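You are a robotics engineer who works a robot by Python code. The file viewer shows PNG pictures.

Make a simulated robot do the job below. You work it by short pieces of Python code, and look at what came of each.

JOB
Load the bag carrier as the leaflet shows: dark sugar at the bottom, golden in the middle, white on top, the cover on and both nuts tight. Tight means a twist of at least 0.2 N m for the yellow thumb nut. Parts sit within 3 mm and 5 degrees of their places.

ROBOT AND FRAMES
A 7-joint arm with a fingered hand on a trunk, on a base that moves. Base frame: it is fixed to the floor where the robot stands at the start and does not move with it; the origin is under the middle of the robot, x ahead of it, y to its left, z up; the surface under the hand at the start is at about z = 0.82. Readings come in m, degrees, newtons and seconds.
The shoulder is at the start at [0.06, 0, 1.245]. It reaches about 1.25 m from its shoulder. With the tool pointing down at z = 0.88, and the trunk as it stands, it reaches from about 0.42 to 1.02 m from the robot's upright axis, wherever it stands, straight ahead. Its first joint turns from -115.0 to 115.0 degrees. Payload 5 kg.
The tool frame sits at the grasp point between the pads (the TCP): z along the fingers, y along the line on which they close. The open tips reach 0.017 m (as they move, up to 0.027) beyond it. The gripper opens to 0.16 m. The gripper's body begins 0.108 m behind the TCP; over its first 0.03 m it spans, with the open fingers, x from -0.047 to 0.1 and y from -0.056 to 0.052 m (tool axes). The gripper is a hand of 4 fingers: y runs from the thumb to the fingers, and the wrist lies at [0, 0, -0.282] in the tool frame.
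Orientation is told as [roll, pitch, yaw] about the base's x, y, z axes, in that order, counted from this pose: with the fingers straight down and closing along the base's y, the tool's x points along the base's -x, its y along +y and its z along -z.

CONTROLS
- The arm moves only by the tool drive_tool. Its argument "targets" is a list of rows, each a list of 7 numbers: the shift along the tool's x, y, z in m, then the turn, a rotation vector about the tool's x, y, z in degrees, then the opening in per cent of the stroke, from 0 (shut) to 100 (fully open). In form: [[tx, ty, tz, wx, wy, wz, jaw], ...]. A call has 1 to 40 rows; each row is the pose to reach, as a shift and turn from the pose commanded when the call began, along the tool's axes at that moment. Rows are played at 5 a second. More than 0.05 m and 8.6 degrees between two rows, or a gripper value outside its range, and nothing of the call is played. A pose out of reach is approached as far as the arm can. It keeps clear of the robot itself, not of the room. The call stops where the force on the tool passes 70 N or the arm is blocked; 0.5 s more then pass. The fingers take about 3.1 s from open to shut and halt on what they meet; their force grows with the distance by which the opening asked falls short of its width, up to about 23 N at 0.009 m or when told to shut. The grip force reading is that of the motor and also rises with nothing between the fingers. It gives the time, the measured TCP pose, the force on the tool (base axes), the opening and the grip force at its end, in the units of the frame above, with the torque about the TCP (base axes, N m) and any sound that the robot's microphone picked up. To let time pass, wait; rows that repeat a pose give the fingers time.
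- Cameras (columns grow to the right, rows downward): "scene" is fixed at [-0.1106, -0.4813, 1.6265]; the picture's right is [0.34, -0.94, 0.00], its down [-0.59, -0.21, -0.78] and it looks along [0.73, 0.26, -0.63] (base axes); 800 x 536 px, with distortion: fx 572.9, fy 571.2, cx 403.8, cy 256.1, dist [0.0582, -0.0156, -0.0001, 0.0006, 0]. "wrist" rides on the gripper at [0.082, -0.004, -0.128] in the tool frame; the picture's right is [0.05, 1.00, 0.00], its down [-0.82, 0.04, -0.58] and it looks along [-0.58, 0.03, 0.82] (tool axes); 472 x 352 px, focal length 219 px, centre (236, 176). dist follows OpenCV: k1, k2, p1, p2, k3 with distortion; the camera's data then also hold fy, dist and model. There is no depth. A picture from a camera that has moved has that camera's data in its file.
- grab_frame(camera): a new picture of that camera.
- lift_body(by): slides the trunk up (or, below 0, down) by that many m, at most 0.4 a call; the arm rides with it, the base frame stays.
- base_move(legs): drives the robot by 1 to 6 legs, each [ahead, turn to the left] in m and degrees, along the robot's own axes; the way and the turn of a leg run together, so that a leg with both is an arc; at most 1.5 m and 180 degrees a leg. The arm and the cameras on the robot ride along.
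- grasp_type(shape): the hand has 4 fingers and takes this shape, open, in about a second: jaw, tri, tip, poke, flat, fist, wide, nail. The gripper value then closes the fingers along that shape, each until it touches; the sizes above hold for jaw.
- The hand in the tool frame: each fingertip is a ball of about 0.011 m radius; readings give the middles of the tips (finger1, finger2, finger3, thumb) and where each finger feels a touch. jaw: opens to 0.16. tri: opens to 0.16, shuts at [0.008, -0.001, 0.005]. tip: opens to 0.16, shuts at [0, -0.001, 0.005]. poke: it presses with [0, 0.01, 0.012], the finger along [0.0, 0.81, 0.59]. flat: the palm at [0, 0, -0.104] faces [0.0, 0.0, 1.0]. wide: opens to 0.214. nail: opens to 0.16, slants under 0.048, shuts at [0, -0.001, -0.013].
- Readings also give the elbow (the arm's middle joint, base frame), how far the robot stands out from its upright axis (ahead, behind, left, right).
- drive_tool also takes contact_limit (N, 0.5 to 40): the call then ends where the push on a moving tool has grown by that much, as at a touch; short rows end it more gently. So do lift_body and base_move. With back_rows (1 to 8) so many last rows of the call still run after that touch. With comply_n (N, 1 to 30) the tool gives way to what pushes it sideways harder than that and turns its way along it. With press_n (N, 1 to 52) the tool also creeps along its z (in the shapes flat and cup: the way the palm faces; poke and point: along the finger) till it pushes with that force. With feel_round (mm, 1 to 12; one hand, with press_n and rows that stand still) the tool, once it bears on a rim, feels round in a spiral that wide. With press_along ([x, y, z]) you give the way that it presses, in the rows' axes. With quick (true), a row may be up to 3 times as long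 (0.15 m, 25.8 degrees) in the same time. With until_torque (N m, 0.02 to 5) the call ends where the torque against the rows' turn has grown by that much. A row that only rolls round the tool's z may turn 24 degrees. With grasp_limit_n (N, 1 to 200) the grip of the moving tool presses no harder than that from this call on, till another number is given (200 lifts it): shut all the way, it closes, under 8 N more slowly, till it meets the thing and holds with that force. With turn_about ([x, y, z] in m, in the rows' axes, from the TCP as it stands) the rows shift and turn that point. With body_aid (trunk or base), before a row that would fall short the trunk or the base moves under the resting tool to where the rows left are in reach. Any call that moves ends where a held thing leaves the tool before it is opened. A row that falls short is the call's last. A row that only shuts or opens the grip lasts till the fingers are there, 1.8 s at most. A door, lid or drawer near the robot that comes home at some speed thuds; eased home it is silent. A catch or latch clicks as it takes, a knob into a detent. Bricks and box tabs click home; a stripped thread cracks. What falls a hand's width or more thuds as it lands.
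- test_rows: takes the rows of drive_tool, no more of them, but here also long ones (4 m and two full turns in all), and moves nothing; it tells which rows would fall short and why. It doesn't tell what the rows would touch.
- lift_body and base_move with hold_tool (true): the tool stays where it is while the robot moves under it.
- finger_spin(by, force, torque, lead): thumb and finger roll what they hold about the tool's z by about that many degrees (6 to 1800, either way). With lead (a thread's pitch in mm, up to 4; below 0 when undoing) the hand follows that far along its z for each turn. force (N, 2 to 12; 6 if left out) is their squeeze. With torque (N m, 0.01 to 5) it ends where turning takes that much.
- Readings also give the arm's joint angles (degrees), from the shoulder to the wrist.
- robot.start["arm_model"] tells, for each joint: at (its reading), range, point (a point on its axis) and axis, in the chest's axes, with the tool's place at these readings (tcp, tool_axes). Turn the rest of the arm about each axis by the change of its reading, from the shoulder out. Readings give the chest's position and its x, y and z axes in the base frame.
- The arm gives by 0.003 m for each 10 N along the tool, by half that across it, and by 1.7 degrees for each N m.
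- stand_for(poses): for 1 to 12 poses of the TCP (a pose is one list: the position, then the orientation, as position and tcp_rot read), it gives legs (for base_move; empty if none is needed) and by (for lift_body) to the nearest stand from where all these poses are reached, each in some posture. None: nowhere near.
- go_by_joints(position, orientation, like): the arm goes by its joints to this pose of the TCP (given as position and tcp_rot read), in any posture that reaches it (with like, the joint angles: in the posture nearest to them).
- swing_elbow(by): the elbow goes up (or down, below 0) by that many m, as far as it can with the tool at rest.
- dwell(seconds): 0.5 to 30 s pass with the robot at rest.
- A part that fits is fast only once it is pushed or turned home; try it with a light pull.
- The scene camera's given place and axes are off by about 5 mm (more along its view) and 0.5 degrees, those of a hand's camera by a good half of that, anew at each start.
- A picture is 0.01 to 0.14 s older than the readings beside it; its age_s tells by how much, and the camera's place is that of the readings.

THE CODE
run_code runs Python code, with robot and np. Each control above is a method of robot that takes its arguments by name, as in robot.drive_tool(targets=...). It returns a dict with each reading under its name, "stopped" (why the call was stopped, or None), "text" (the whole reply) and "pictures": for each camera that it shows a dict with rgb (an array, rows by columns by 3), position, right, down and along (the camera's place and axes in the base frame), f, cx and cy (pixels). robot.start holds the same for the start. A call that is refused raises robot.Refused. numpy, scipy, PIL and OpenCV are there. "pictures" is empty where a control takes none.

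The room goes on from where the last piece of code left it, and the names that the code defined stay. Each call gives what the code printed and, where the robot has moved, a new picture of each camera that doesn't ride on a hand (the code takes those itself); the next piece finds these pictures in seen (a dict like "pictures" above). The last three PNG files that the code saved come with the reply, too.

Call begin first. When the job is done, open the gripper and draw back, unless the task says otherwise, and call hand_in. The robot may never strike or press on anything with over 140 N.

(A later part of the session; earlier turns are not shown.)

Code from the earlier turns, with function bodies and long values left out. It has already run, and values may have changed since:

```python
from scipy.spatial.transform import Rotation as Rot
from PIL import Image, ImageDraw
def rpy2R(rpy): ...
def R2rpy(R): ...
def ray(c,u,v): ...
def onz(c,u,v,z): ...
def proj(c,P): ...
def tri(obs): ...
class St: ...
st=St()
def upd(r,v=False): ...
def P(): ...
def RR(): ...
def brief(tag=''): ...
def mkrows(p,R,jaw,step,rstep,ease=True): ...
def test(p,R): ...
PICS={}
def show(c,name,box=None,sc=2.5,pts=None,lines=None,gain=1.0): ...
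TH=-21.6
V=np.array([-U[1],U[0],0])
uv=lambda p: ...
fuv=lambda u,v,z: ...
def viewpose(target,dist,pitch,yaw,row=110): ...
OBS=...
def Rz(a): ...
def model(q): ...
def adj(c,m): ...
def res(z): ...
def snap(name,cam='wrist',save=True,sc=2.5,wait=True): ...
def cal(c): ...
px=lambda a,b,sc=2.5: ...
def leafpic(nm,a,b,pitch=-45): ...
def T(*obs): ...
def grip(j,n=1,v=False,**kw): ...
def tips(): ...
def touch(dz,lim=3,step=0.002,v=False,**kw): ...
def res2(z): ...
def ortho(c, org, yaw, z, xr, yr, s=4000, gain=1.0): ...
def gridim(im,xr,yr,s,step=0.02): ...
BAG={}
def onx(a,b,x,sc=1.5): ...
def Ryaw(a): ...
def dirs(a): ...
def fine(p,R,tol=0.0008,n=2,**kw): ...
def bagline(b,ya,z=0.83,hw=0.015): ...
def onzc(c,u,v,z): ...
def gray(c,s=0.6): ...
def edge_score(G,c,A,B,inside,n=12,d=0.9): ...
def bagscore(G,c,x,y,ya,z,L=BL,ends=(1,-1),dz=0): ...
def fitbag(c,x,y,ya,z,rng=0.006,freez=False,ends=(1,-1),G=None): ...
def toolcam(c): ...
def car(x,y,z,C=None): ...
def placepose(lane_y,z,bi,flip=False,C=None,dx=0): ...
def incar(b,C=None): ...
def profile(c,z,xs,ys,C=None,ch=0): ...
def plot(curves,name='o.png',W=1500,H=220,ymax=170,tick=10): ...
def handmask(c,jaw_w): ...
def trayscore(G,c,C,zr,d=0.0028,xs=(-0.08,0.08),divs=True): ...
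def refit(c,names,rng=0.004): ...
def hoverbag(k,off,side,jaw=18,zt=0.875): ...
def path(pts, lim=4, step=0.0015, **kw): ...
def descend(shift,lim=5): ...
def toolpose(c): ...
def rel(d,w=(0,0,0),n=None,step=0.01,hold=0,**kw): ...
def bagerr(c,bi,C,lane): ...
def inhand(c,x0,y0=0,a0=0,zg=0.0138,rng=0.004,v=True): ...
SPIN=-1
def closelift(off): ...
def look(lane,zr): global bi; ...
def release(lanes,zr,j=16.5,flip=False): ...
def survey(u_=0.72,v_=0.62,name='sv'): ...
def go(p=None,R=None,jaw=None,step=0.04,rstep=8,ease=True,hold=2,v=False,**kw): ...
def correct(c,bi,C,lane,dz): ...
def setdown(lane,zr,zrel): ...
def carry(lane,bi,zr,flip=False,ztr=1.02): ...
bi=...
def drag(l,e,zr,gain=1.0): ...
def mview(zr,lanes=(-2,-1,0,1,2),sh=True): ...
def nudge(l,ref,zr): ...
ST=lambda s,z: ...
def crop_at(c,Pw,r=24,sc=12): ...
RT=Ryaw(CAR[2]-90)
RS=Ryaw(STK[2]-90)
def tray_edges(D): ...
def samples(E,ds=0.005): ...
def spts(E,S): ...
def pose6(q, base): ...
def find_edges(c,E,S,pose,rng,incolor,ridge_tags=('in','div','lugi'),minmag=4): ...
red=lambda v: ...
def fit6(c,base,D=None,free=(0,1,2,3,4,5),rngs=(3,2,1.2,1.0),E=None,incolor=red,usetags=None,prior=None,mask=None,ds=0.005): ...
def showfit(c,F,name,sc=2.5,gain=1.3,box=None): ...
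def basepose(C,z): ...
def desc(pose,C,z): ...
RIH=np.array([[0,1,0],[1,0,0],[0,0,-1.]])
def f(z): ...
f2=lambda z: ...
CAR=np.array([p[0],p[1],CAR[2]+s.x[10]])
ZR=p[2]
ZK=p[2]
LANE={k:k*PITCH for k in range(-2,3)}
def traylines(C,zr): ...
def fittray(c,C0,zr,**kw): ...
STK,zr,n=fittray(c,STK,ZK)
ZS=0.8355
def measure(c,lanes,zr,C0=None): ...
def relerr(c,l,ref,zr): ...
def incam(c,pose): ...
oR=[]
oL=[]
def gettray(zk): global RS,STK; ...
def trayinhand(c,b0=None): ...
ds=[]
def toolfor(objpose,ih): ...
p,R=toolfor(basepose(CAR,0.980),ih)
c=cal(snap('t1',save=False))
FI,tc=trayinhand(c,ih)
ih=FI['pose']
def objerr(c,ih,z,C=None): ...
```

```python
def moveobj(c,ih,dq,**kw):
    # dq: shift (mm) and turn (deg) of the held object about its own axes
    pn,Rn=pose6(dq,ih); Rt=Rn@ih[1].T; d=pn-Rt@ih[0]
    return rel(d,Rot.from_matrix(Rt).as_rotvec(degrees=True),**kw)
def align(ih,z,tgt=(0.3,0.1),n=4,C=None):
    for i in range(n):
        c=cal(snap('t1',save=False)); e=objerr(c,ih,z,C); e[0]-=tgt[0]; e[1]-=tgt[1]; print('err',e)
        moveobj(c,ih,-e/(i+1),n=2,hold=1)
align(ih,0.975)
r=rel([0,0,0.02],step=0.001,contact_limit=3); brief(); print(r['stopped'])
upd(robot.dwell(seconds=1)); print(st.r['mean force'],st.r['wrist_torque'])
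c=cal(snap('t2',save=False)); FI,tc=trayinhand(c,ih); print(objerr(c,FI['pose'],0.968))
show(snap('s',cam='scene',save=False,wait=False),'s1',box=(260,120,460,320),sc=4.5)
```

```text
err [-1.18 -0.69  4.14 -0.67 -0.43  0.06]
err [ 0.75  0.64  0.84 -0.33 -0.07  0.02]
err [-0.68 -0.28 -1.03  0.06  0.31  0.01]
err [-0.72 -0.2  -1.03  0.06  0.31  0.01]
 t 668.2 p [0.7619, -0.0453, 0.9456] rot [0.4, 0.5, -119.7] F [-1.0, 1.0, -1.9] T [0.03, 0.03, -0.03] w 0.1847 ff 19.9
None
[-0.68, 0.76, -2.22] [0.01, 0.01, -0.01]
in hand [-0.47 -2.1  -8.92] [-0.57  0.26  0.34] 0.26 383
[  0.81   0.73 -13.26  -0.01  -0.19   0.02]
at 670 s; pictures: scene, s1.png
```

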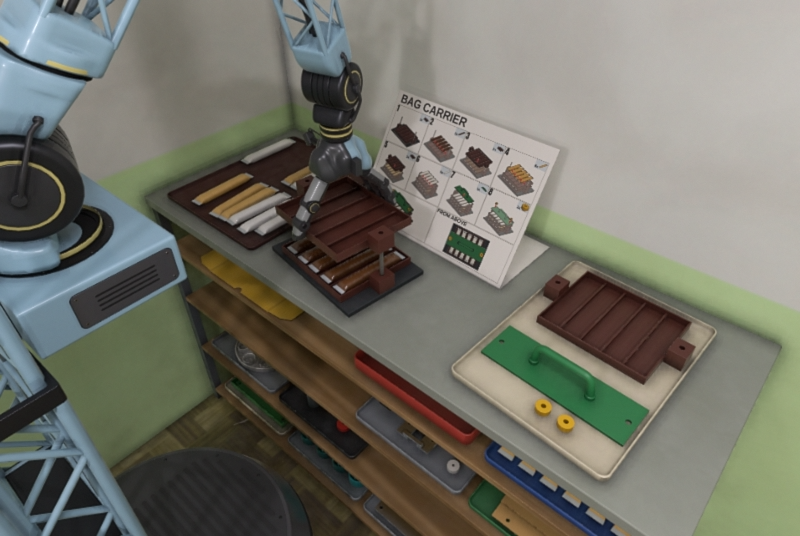

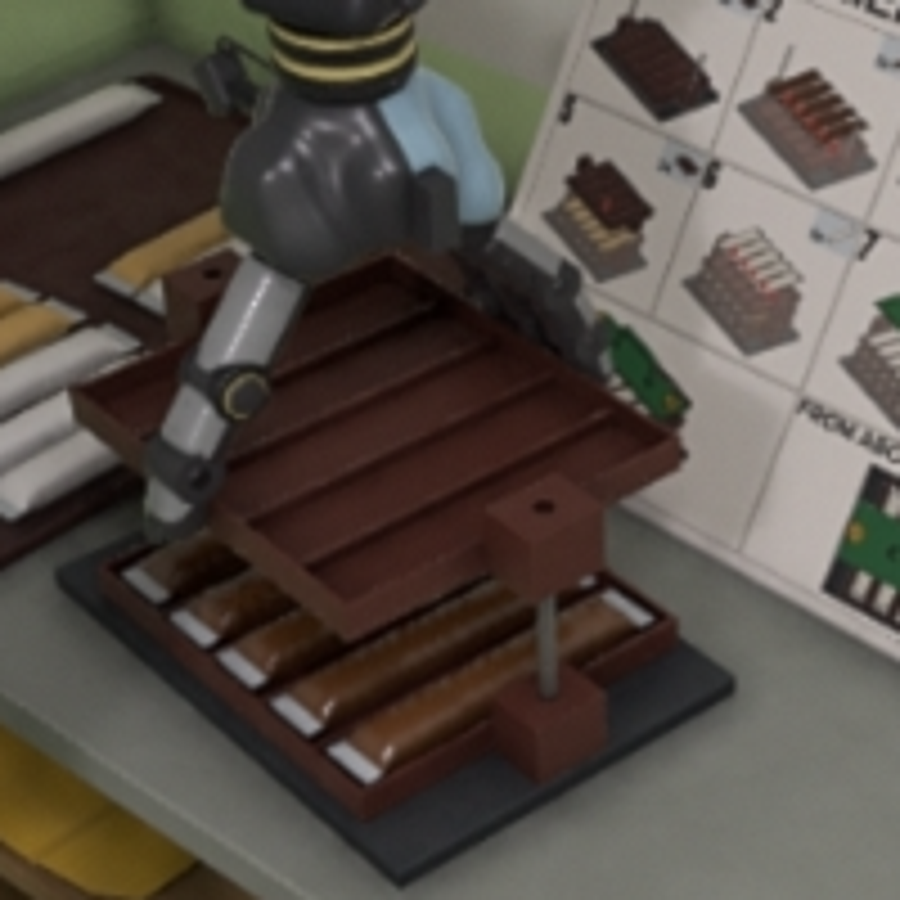

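```python
def slide(ih,zfin,lim=4):
    for i in range(8):
        c=cal(snap('t2',save=False)); e=objerr(c,ih,zfin); F=np.array(st.r['mean force']); print(e,F)
        pt,Rt=toolpose(c); dz=min(0.02,e[2]/1000+0.003); lat=np.r_[np.clip(F[:2],-3,3)*0.0003,0]
        r=rel(Rt.T@(np.array([0,0,-dz])+lat),step=0.002 if e[2]>22 else 0.001,contact_limit=lim)
        if r['stopped']: break
    c=cal(snap('t2',save=False)); F_,tc=trayinhand(c,ih); print('end',objerr(c,F_['pose'],zfin),st.r['mean force'],st.r['wrist_torque'])
slide(FI['pose'],ZR+0.034)
show(snap('s',cam='scene',save=False,wait=False),'s1',box=(260,120,460,320),sc=4.5)
```

```text
[ 0.81  0.73 69.93 -0.01 -0.19  0.02] [-0.34  0.49 -1.87]
[ 0.15  1.44 49.35  0.05 -0.24  0.03] [-0.32  0.42 -2.27]
[ 1.74  0.1  29.49 -0.05 -0.27  0.08] [-0.91  0.62 -1.96]
[-0.35  1.76  9.93  0.06 -0.21  0.09] [-0.11 -0.38 -2.28]
stop: stopped in row 12: the force on the tool changed by as much as was ask
in hand [-0.49 -1.86 -7.91] [-0.5   0.1   0.28] 0.27 400
end [-0.22  1.36 -0.42 -0.04 -0.33 -0.01] [0.13, -0.08, -1.87] [-0.01, 0.02, -0.01]
at 683 s; pictures: scene, s1.png
```

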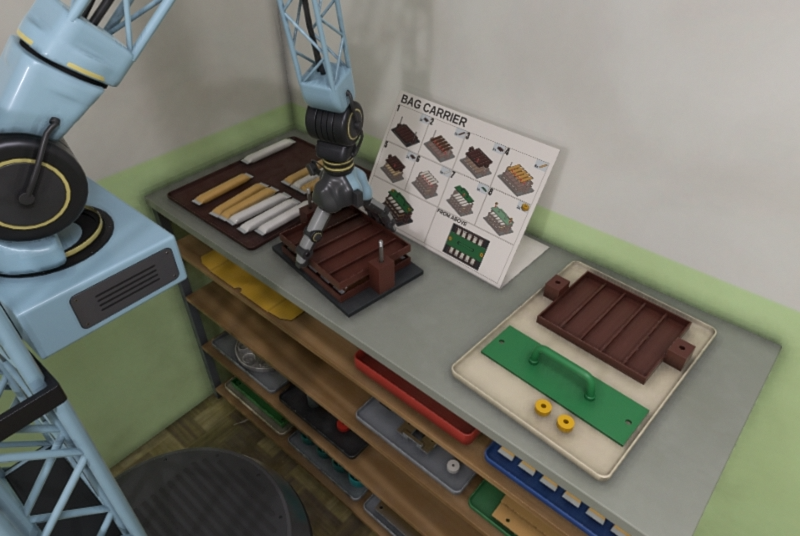

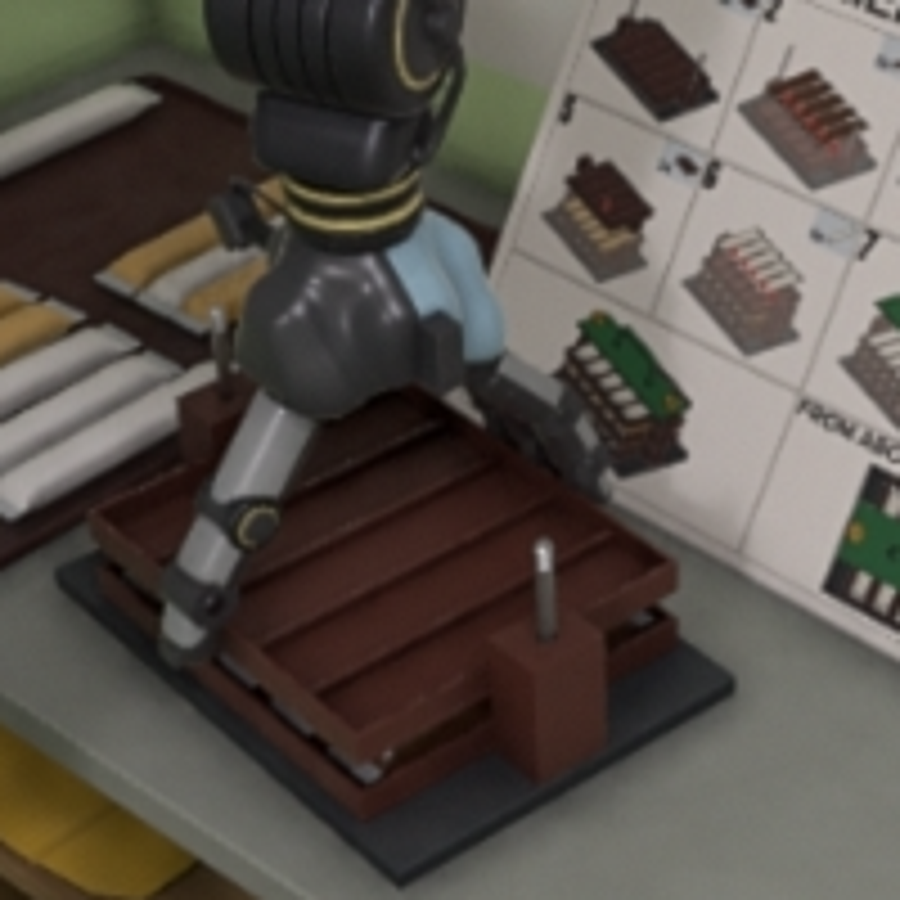

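```python
rel([0,0,0.0005]); grip(97,3,grasp_limit_n=7); brief()
go(P()+[0,0,0.03],step=0.01); go(car(0,0,1.03),RT,jaw=100)
Z2=ZR+0.034
ds=[]
for nm,ya in(('u1',-90),('u2',-45),('u3',0)):
    go(car(0.02 if ya==0 else 0,0,1.04),Rz(CAR[2]+ya)@rpy2R([0,15,0])); c=cal(snap(nm,save=False)); F=fit6(c,basepose(CAR,Z2),rngs=(3,2,1.5,1.0),prior=[3,3,3,0.3,0.3,0.5]); ds.append(desc(F['pose'],CAR,Z2)); print(ds[-1],F['mad'])
showfit(c,F,'w0',sc=2)
upd(robot.grasp_type(shape='jaw')); st.jaw=100
go(fuv(0.72,0.5,1.04),Ryaw(TH))
for k in BAG: BAG[k][0][2]=ZS
c=survey(0.72,0.60); refit(c,['F1','F2','F3','F4','F5','F7'],rng=0.004)
c2=survey(0.90,0.60,'sv2')
for k,d in(('B2',0.020),('B3',0.008),('B4',0.0)): BAG[k]=(BAG[k][0]+V*d,BAG[k][1])
refit(c2,['B2','B3','B4','B8'],rng=0.006)
xr,yr=(0.58,1.05),(0.40,0.80)
a=ortho(c,(0,0),TH,ZS,xr,yr,1800,1.3);b=ortho(c2,(0,0),TH,ZS,xr,yr,1800,1.3); k=int((1.05-0.82)*1800); a[:k]=b[:k]
im=gridim(a,xr,yr,1800,0.04); d=ImageDraw.Draw(im)
for k in BAG:
    d.line([((yr[1]-uv(q)[1])*1800,(xr[1]-uv(q)[0])*1800) for q in bagline(*BAG[k])],fill='red'); print(k,uv(BAG[k][0]),round(BAG[k][1],1))
im.save('o.png')
```

```text
t 684.8 p [0.7601, -0.044, 0.8762] rot [0.4, 0.5, -119.7] F [-0.4, 0.3, -0.2] T [-0.02, 0.01, -0.02] w 0.2076 ff 0.1
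[ 0.96 -0.49 -0.06 -0.02 -0.02  0.  ] 0.12144218903477359
[-1.29 -0.17 -0.54  0.03  0.19 -0.04] 0.12660818957414935
[-0.47 -0.42 -0.08  0.09 -0.21 -0.06] 0.18832317104325969
F1 moved [ 0.6 -0.1] -21.2 260
F2 moved [ 0.3 -1.7] -21.4 329
F3 moved [ 0.2 -1.5] -24.4 292
F4 moved [ 0.4 -1.2] -18.1 268
F5 moved [ 0.1 -1.4] -15.3 290
F7 moved [-1.7 -1.3] -18.6 324
B2 moved [-1.4  0.9] -22.1 235
B3 moved [-0.5 -0.5] -21.9 232
B4 moved [-0.5 -0.3] -21.4 314
B8 moved [-1.7 -0.7] -22.4 227
F1 [0.7386 0.4539 0.8355] -21.2
F2 [0.7168 0.4899 0.8355] -21.4
F3 [0.7192 0.5314 0.8355] -24.4
F4 [0.7164 0.5676 0.8355] -18.1
F5 [0.7122 0.5987 0.8355] -15.3
F7 [0.7151 0.6694 0.8355] -18.6
B2 [0.9166 0.5118 0.8355] -22.1
B3 [0.9163 0.5391 0.8355] -21.9
B4 [0.9161 0.5726 0.8355] -21.4
B8 [0.9154 0.7382 0.8355] -22.4
at 704 s; pictures: scene, w0.png, o.png
```

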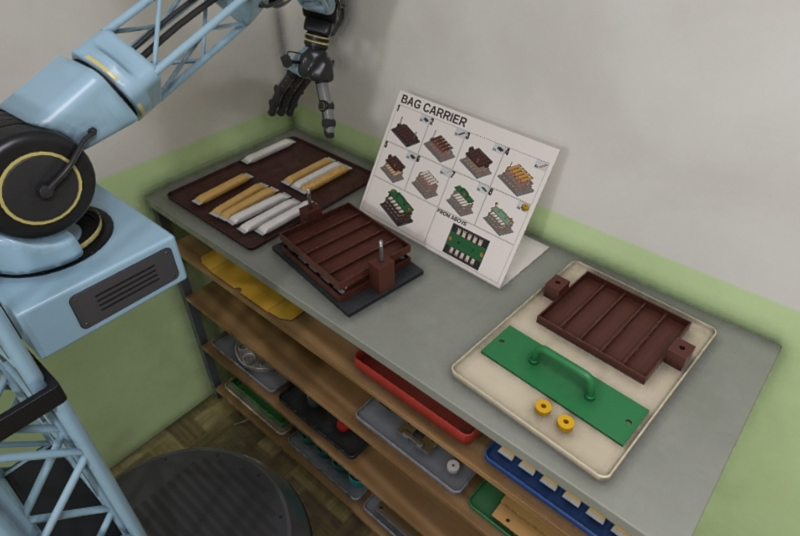

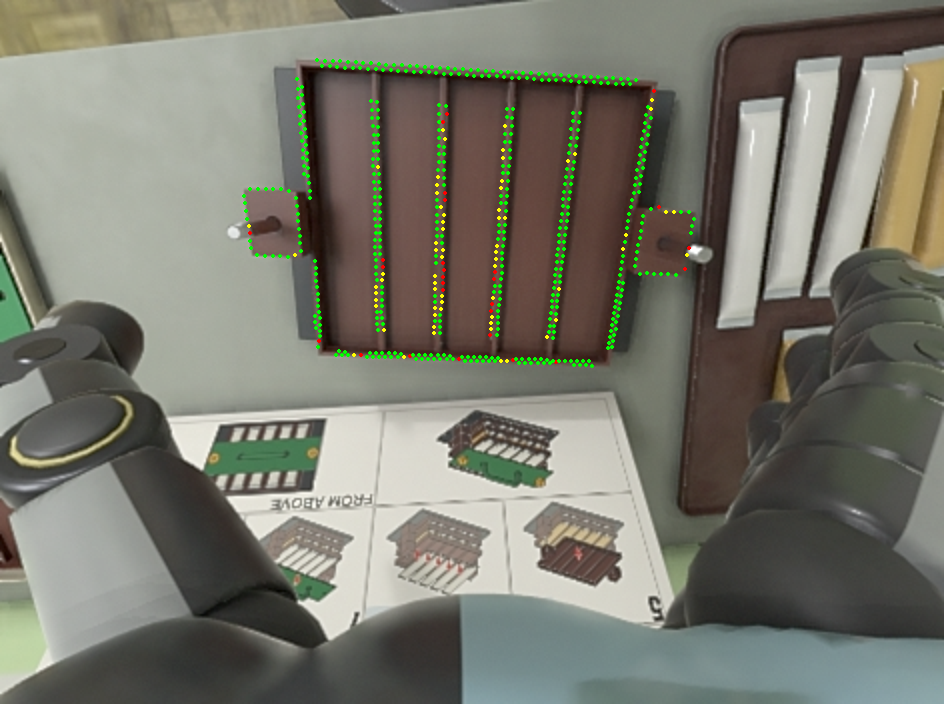

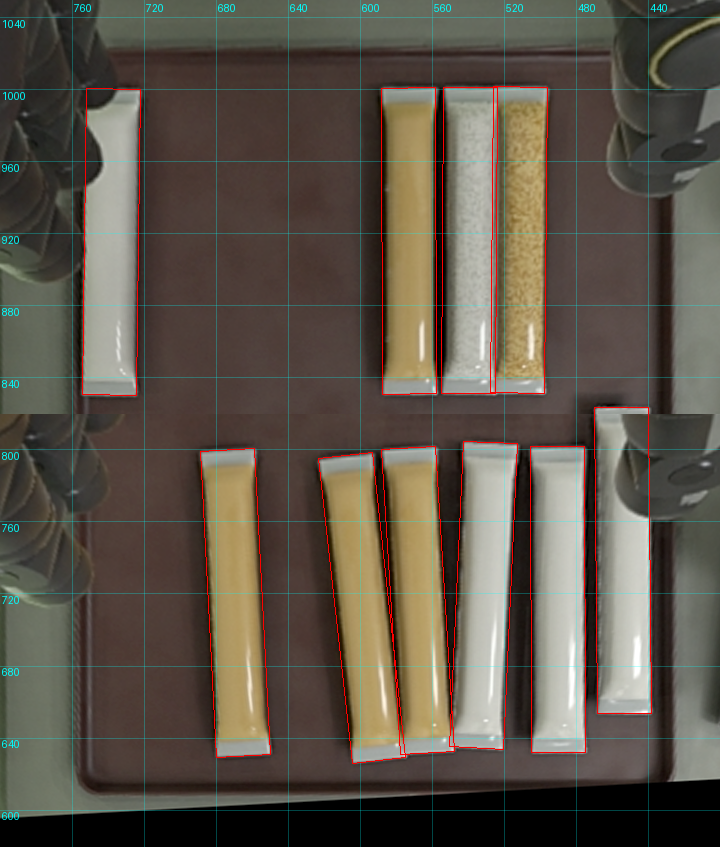

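```python
ZG=0.8478; ZGT=ZG-ZS; BIAS=np.array([0,0.0002,0])
_inhand=inhand
def inhand(c,x0,y0=0,a0=0,zg=None,rng=0.004,v=True): return _inhand(c,x0,y0,a0,ZGT if zg is None else zg,rng,v)
def pick(k,off,side,shift,jaw=20):
    global bi,ZGT
    c=hoverbag(k,off,side,jaw=jaw,zt=0.88); refit(c,[k],rng=0.002)
    b,ya=BAG[k]; ex,ey=dirs(ya); pt,Rt=toolpose(c); tgt=b-ex*off+ey*side; tgt[2]=0.868
    rel(Rt.T@(tgt-pt),step=0.005,hold=1); z=P()[2]; left=shift; 
    if shift!=0:
        r=path([[0,0,0.856-z]],3); 
        r=path([ey*shift*0.6+[0,0,0.0005]],6); r=path([ey*shift*0.4+[0,0,ZG-P()[2]]],5)
        if P()[2]>ZG+0.002: print('stuck at',P()[2],r.get('touch')); r=path([ey*np.sign(shift)*0.004],6); r=path([[0,0,ZG-P()[2]]],5)
    else: r=path([[0,0,ZG-z]],5)
    print('down',P()[2],r['stopped'],r.get('touch'))
    if P()[2]>ZG+0.003: snap('w',sc=2); return False
    ZGT=P()[2]-ZS
    bi,c=closelift(off)
    if not(0.016<st.r['grip_width']<0.028): return False
    del BAG[k]; return True
def release(lanes,zr,flip=False,meas=True):
    j=(st.r['grip_width']+0.0045)/0.16*100
    grip(j,3); print('open',st.r['grip_width'],st.r.get('touch'))
    go(P()+[0,0,0.03],step=0.015)
    zt=max(zr+0.135,0.995)
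    go([P()[0],P()[1],zt],step=0.03)
    if flip: go(car(0,0.02,zt),Ryaw(-25+SPIN*90))
    mview(zr,lanes)
def carry(lane,bi,zr,flip=False,ztr=1.02):
    go([P()[0],P()[1],P()[2]+0.06],hold=1); go(fuv(0.72,0.50,ztr),Ryaw(-25),hold=1)
    p,R=placepose(LANE[lane],zr+0.04,bi,flip)
    if flip: go(car(0,0.03,ztr),Ryaw(-25+SPIN*90),hold=1)
    go([p[0],p[1],ztr],R); go(p,R,step=0.025)
go(fuv(0.75,0.62,0.97),Ryaw(TH),jaw=22); grip(22,1)
if pick('F7',0.037,0,0,jaw=22):
    carry(-2,bi,Z2)
    if setdown(-2,Z2,0.0195): release([-2],Z2)
```

```text
F7 moved [-1.2  0.8] -18.8 312
down 0.8491 None None
w 0.0201 6.6 [[0.0299, 0.0108, 0.0091], [0.0005, 0.011, 0.0086], [-0.0308, 0.0106, 0.0091], [-0.0002, -0.0141, 0.0091]]
STOPPED: stopped in row 4: the held thing left the tool; the commanded pose is now the measured one
OFF by [ 0.001   0.0014 -0.0233] ['stopped in row 4: the held thing left the tool; the commanded pose is now the measured one']
Traceback (most recent call last):
  File "code69", line 35, in <module>
    if pick('F7',0.037,0,0,jaw=22):
       ~~~~^^^^^^^^^^^^^^^^^^^^^^^
  File "code69", line 18, in pick
    bi,c=closelift(off)
         ~~~~~~~~~^^^^^
  File "code38", line 8, in closelift
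    go(P()+[0,0,0.035],step=0.01)
    ~~^^^^^^^^^^^^^^^^^^^^^^^^^^^
  File "code44", line 17, in go
    if np.linalg.norm(P()-p)>0.015: raise RuntimeError('move fell short')
                                    ^^^^^^^^^^^^^^^^^^^^^^^^^^^^^^^^^^^^^
RuntimeError: move fell short
at 720 s; pictures: scene
```

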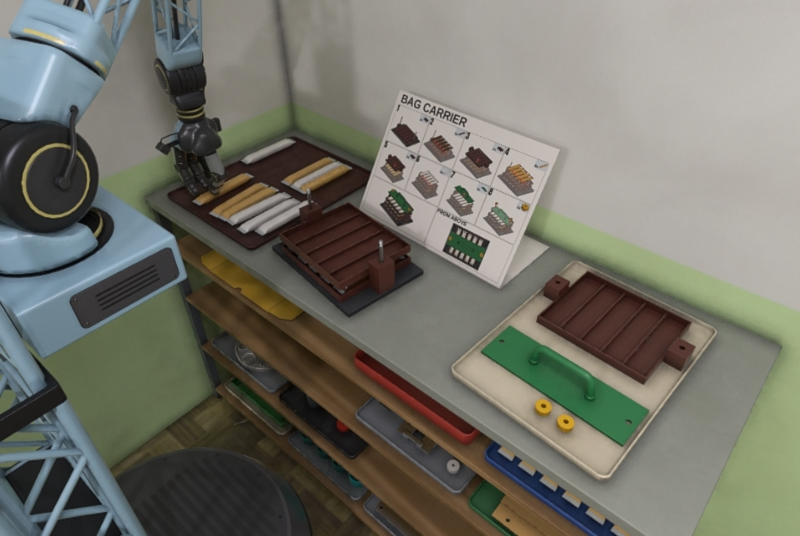

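```python
go(P()+[0,0,0.03]); grip(22,2); ZG=0.8445
c=cal(snap('hv',save=False)); refit(c,['F7'],rng=0.006); show(c,'w0',lines=[bagline(*BAG['F7'],z=ZS)],sc=2)
if pick('F7',0.037,0,0,jaw=22):
    carry(-2,bi,Z2)
    if setdown(-2,Z2,0.0195): release([-2],Z2)
```

```text
F7 moved [ 0.5 -1. ] -18.2 295
F7 moved [-0.2 -0.3] -18.4 309
down 0.8441 None None
w 0.0238 7.1 [[0.031, 0.0133, 0.0064], [-0.0003, 0.0137, 0.0085], [-0.03, 0.0127, 0.0083], [0.0, -0.0133, 0.0061]]
inhand x,y,yaw,slope,zg [-37.7  -0.8   0.3  -0.8  10. ] 258
0.0237
inhand x,y,yaw,slope,zg [-38.3  -0.8   0.2   5.6   9.2] 198
tray [ -0.3   0.   -0.  219. ] bag err [ 0.8 -0.9 -0.1] F [-0.1, -0.27, -0.56]
inhand x,y,yaw,slope,zg [-37.5  -1.4   0.5  -2.5  10.2] 262
tray [ -0.5   1.2  -0.  210. ] bag err [-0.6  0.1 -0.3] F [0.34, -0.1, -0.89]
release at 0.9034
open 0.0261 None
tray [ -0.3   1.4 884.9  -0.1 584. ]
lane -2 dx,dy,yaw [ 0.2  2.3 -0. ] score 459.8
at 755 s; pictures: scene, w0.png, w.png
```

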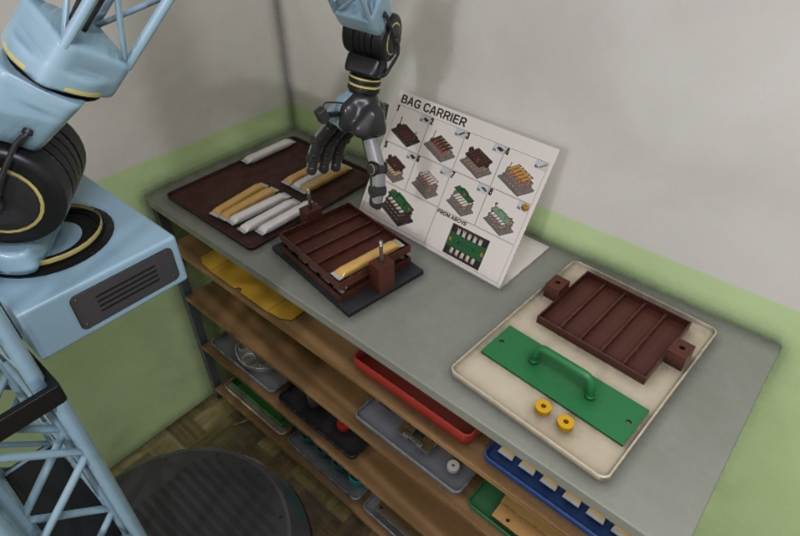

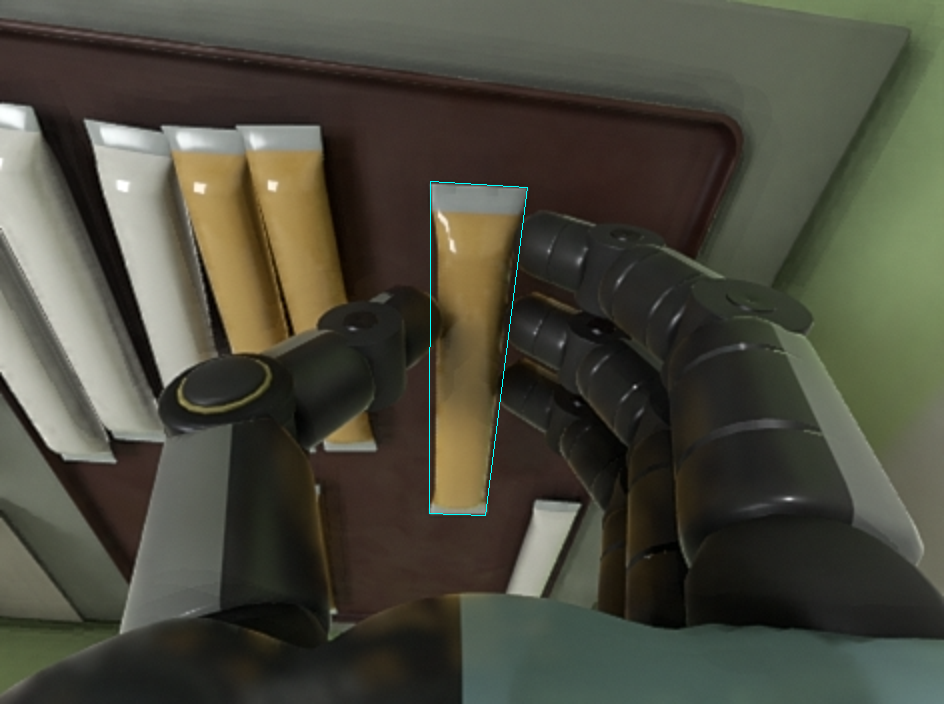

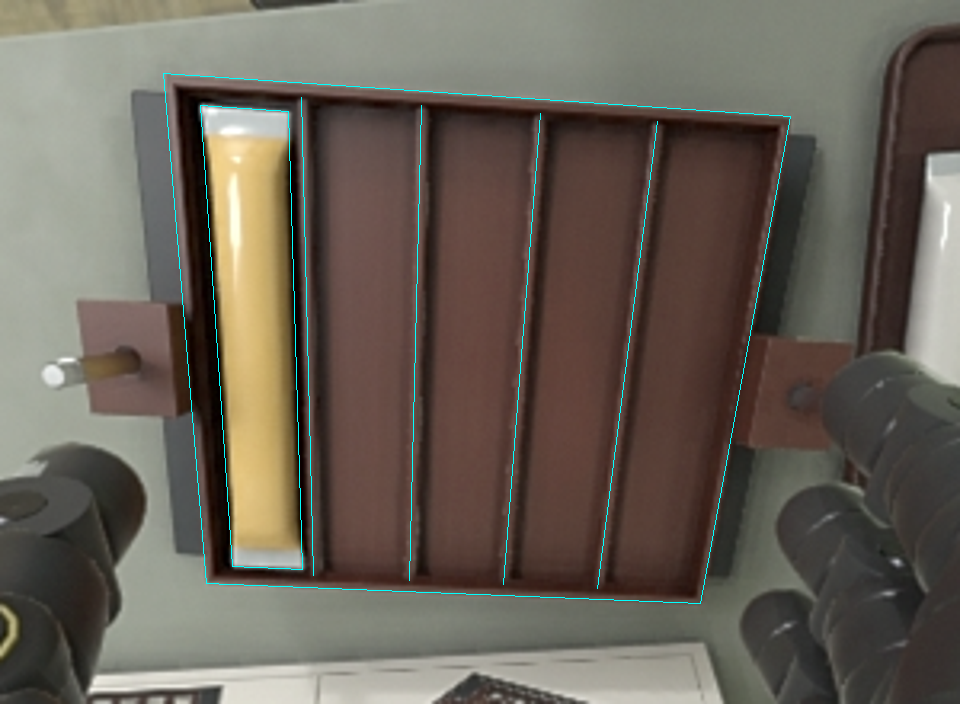

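```python
BIAS=np.array([0,-0.0003,0])
def job(k,off,side,shift,lane,zr,zrel,lanes,flip=False,jaw=20):
    if not pick(k,off,side,shift,jaw): print('pick failed'); return False
    carry(lane,bi,zr,flip)
    if not setdown(lane,zr,zrel): return False
    release(lanes,zr,flip); return True
ok=job('F5',0,0.0135,0.017,0,Z2,0.0175,[-2,0])
if ok:
    refit(cal(PICS['ih']),['F4'],rng=0.006)
    ok=job('F4',0,0.011,0.015,-1,Z2,0.0235,[-2,-1,0])
```

```text
F5 moved [-0.6  0.7] -15.3 279
stuck at 0.8542 [None, None, None, [0.0007, -0.0212, 0.0135]]
down 0.8528 stopped in row 5: the force on the tool changed by as much as was asked; the commanded pose now lies on the row's line, as far along as the tool got [None, None, None, [-0.0001, -0.0212, 0.0119]]
pick failed
at 772 s; pictures: scene, w.png
```

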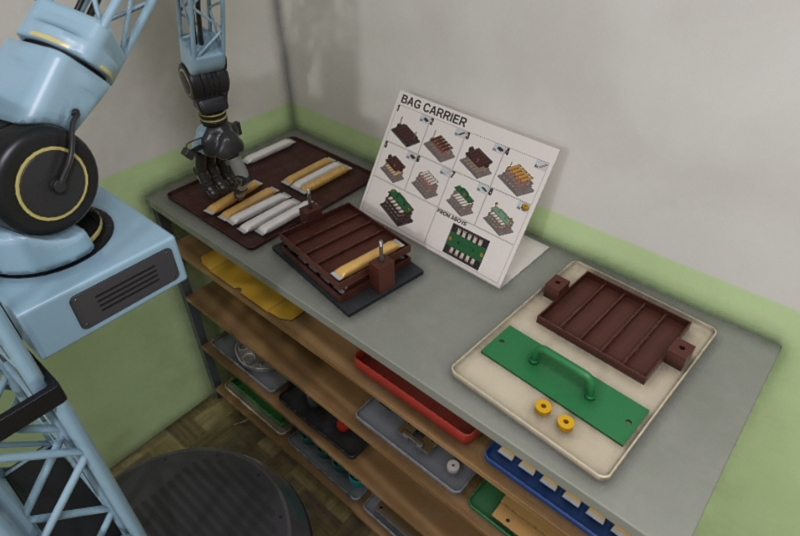

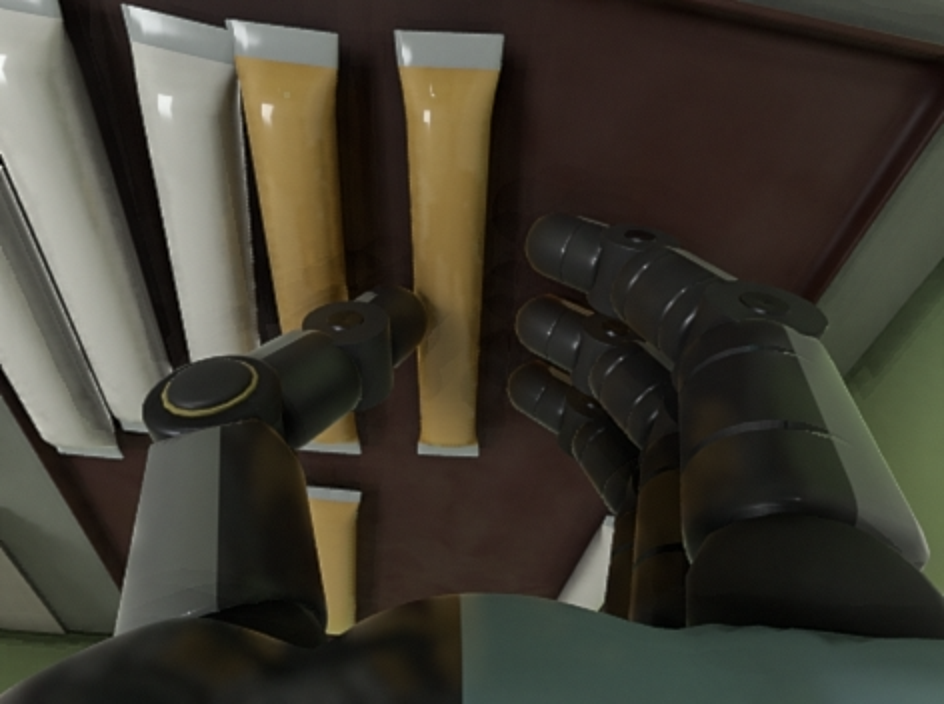

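```python
def centre_and_down(off):
    global ZGT
    rel([0,0,-0.002]); c=cal(snap('hv',save=False)); pt,Rt=toolpose(c); tc=toolcam(c); best=None
    for y0 in(-0.008,0,0.008):
        f=fitbag(tc,-off,y0,0,pt[2]-ZS,rng=0.004)
        if best is None or f[2]>best[2]: best=f
    b=best; ex=Rz(b[1])[:,0]; g=b[0]+ex*off; print('bag in tool',b)
    rel([g[0],g[1]+0.001,0],[0,0,b[1]],step=0.003,hold=1)
    r=path([[0,0,ZG-P()[2]]],5); print('down',P()[2],r['stopped'],r.get('touch'))
def finishpick(k,off):
    global bi,ZGT
    if P()[2]>ZG+0.002: snap('w',sc=2); return False
    ZGT=P()[2]-ZS+0.001
    bi,c=closelift(off)
    if not(0.016<st.r['grip_width']<0.028): return False
    del BAG[k]; return True
def pick(k,off,side,shift,jaw=20):
    c=hoverbag(k,off if shift==0 else off*0.5,side,jaw=jaw,zt=0.88); refit(c,[k],rng=0.002)
    b,ya=BAG[k]; ex,ey=dirs(ya); pt,Rt=toolpose(c); o=off if shift==0 else off*0.5; tgt=b-ex*o+ey*side; tgt[2]=0.868
    rel(Rt.T@(tgt-pt),step=0.005,hold=1); z=P()[2]
    if shift!=0:
        r=path([[0,0,0.855-z]],3); r=path([ey*shift+[0,0,0.0003]],7); print('shifted',P()[2],r['stopped'])
        if o!=off: rel([0,-np.sign(shift)*0.004,-0.002]); rel([off-o,0,0],step=0.005)
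        centre_and_down(off)
    else: r=path([[0,0,ZG-z]],5); print('down',P()[2],r['stopped'],r.get('touch'))
    return finishpick(k,off)
centre_and_down(0)
ok=finishpick('F5',0)
if ok:
    carry(0,bi,Z2); ok=setdown(0,Z2,0.0175)
    if ok: release([-2,0],Z2)
```

```text
bag in tool (array([ 0.0002, -0.0092,  0.0179]), np.float64(-0.9908331937618751), np.float64(294.48144126483743))
down 0.8464 None None
w 0.0218 7.2 [[0.0298, 0.0119, 0.0077], [-0.0006, 0.0128, 0.008], [-0.0299, 0.0128, 0.0087], [0.0004, -0.0127, 0.0065]]
inhand x,y,yaw,slope,zg [-0.8 -0.  -0.7  1.5 12.1] 309
0.0218
inhand x,y,yaw,slope,zg [-0.9 -0.8 -0.6  2.  11.9] 298
tray [  0.2   0.2  -0.1 289. ] bag err [ 0.8 -1.9 -0. ] F [-0.06, 0.09, -0.43]
inhand x,y,yaw,slope,zg [-0.9 -0.7 -0.6  0.6 12.1] 406
tray [ -0.7   1.4  -0.1 298. ] bag err [-1.  0.  0.] F [-0.1, -0.09, -0.74]
inhand x,y,yaw,slope,zg [-0.9 -0.7 -0.6  0.4 12.2] 341
tray [  0.3   0.3  -0.1 281. ] bag err [0.5 0.2 0. ] F [0.05, 0.12, -0.13]
release at 0.9023
open 0.0266 None
tray [ -0.4  -0.4 884.   -0.1 575. ]
lane -2 dx,dy,yaw [0.1 2.5 0. ] score 453.8
lane 0 dx,dy,yaw [-0.2 -1.2  0.9] score 421.5
at 798 s; pictures: scene, w0.png, w.png
```

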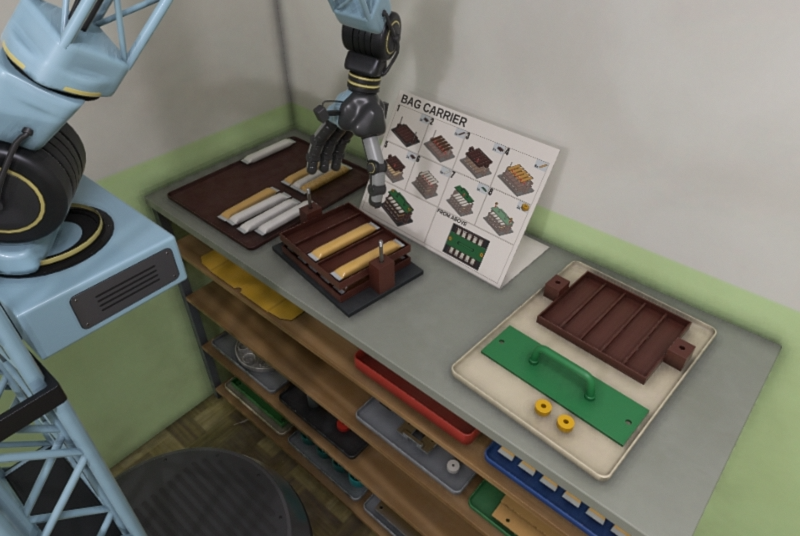

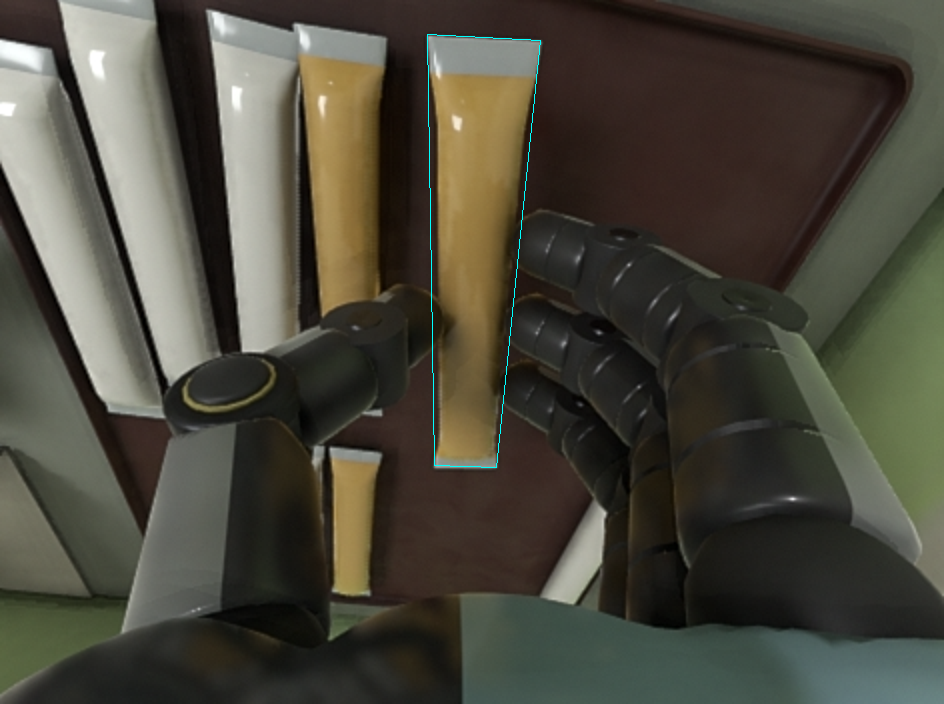

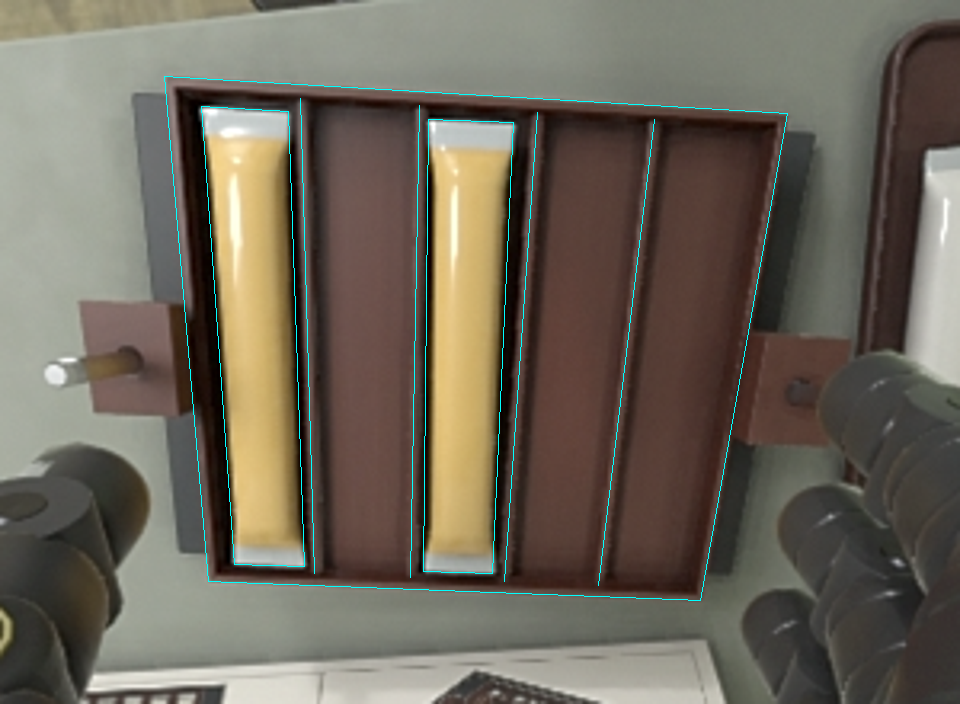

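```python
BIAS=np.array([0,0,0])
def closelift(off):
    grip(0,1,grasp_limit_n=7); r=grip(0,2); print('w',r['grip_width'],r['finger_force'])
    go(P()+[0,0,0.035],step=0.01)
    c=snap('ih',save=False); bi=inhand(c,-off)
    show(toolcam(c),'w0',lines=[bagline(bi[0],bi[1],bi[0][2])],sc=1.5)
    return bi,cal(c)
ok=job('F4',0,0.011,0.024,-1,Z2,0.0215,[-2,-1,0])
if ok: ok=job('B2',0.037,-0.012,-0.022,2,Z2,0.0195,[-2,-1,0,2],flip=True)
```

```text
F4 moved [-0.4 -1.3] -18.9 307
shifted 0.8562 None
bag in tool (array([ 0.    , -0.0121,  0.0229]), np.float64(1.2103479288785475), np.float64(330.74642092773496))
down 0.8447 None None
w 0.0198 6.9
inhand x,y,yaw,slope,zg [ 0.6 -0.8  0.7  0.8 11.1] 270
inhand x,y,yaw,slope,zg [ 0.5 -0.9  0.4  1.8 10.2] 217
tray [  0.    1.7  -0.1 301. ] bag err [0.9 0.4 0.6] F [-0.03, -0.26, -1.0]
inhand x,y,yaw,slope,zg [ 0.4 -0.7  0.7  0.4 11.4] 318
tray [ -0.8   1.   -0.1 266. ] bag err [-1.   0.5 -0.1] F [-0.01, 0.03, -0.42]
inhand x,y,yaw,slope,zg [ 0.4 -0.7  0.7  0.5 11.4] 277
tray [ -0.7   1.   -0.1 260. ] bag err [-0.6  0.1 -0.1] F [0.31, 0.05, -0.33]
release at 0.9063
open 0.022 None
tray [ -0.5   0.5 884.9   0.  583. ]
lane -2 dx,dy,yaw [0.2 1.9 0.2] score 409.3
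lane -1 dx,dy,yaw [-0.2 -1.1 -0.4] score 403.9
lane 0 dx,dy,yaw [-0.1 -0.8  0.9] score 390.4
B2 moved [-0.9  0.7] -22.3 265
shifted 0.8556 None
bag in tool (array([-0.0367,  0.0053,  0.0249]), np.float64(-0.009997163928353947), np.float64(314.09854581038115))
down 0.8457 None None
w 0.0221 6.8
inhand x,y,yaw,slope,zg [-37.3   0.2  -0.7  -0.   11.8] 263
inhand x,y,yaw,slope,zg [-37.    0.2  -1.2  -2.6  11.9] 236
tray [ -0.    1.    0.1 208. ] bag err [ 0.4 -0.2  0.3] F [0.3, -0.13, 0.16]
inhand x,y,yaw,slope,zg [-36.8   0.2  -1.2  -3.   11.4] 285
tray [  0.1   0.2   0.1 186. ] bag err [ 0.2 -0.3  0.2] F [0.51, -0.08, -0.52]
release at 0.9044
open 0.0246 None
tray [  0.3   0.1 885.7  -0.1 586. ]
lane -2 dx,dy,yaw [ 0.2  1.5 -0. ] score 450.4
lane -1 dx,dy,yaw [-0.2 -1.3 -0.6] score 431.2
lane 0 dx,dy,yaw [-0.3 -0.7  1. ] score 416.4
lane 2 dx,dy,yaw [ 0.6 -1.3  0.5] score 408.0
at 895 s; pictures: scene, w0.png, w.png
```

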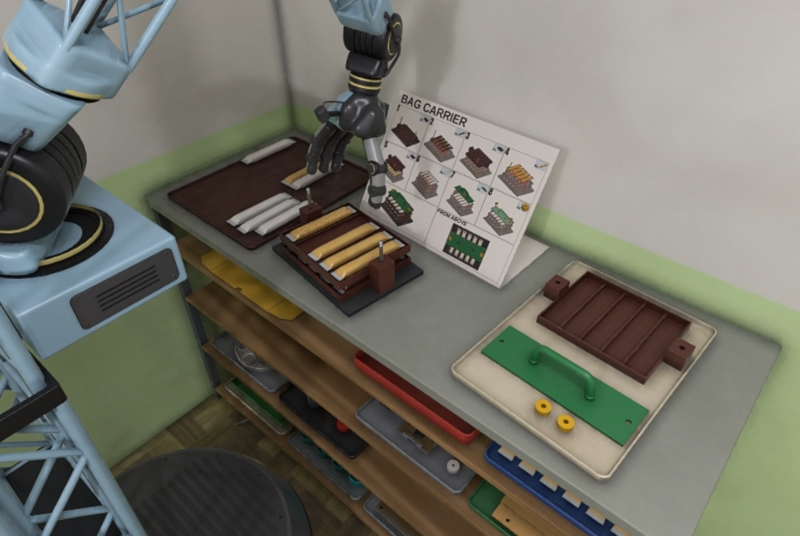

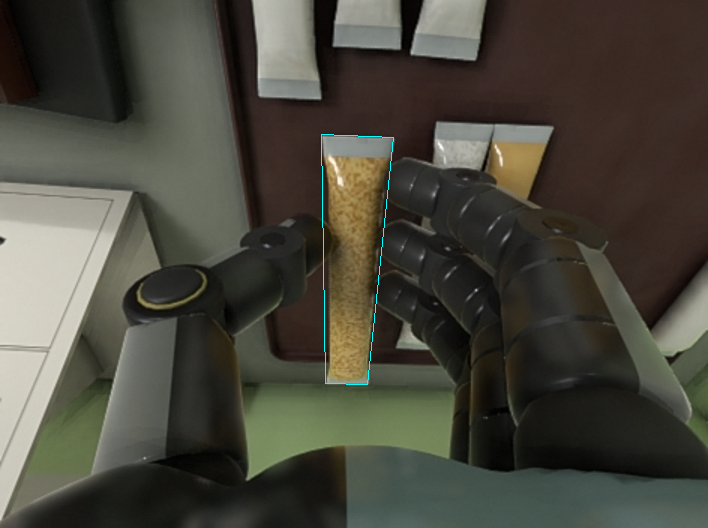

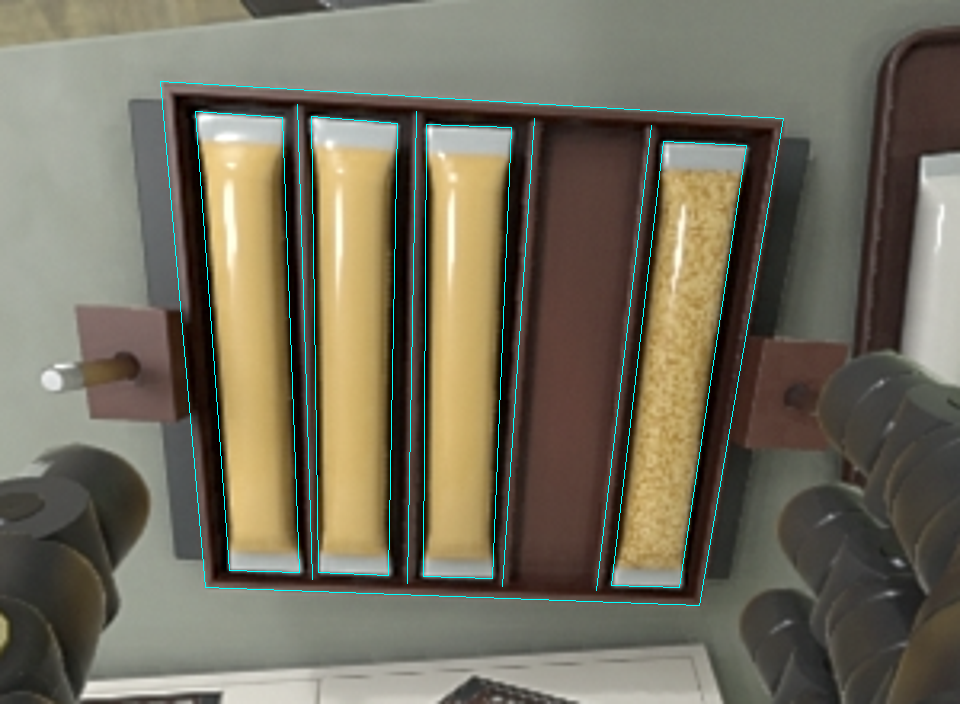

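```python
BIAS=np.array([0,0.0004,0])
refit(cal(PICS['ih']),['B3','B4'],rng=0.004)
ok=job('B4',0,0.013,0.025,1,Z2,0.0235,[-2,-1,0,1,2])
```

```text
B3 moved [-0.4  3.9] -21.9 223
B4 moved [-0.4  2. ] -21.0 133
B4 moved [ 0.2 -1.9] -21.6 288
shifted 0.8571 None
bag in tool (array([ 0.0007, -0.0133,  0.0242]), np.float64(0.32252795042986343), np.float64(294.3818113277027))
down 0.8433 None None
w 0.0229 7.1
inhand x,y,yaw,slope,zg [-0.1 -0.2 -0.2  1.2 10.8] 217
inhand x,y,yaw,slope,zg [-0.3 -0.5  0.1  1.3 10.9] 287
tray [  0.8   0.3  -0.2 279. ] bag err [ 2.8  0.6 -0.3] F [-0.31, -0.11, -0.21]
inhand x,y,yaw,slope,zg [-0.2 -0.4 -0.1  3.8  9.3] 227
tray [ -1.8  -0.4  -0.2 286. ] bag err [-0.6 -0.2 -0.2] F [0.43, -0.31, -0.42]
release at 0.911
open 0.0265 None
tray [  0.7  -0.9 885.9  -0.  584. ]
lane -2 dx,dy,yaw [0.2 1.7 0.1] score 454.3
lane -1 dx,dy,yaw [-0.2 -1.1 -0.5] score 451.6
lane 0 dx,dy,yaw [-0.2 -0.9  0.9] score 431.4
lane 1 dx,dy,yaw [-0.6 -4.2 -0.1] score 377.5
lane 2 dx,dy,yaw [ 0.6 -1.3  0.6] score 400.4
at 937 s; pictures: scene, w0.png, w.png
```

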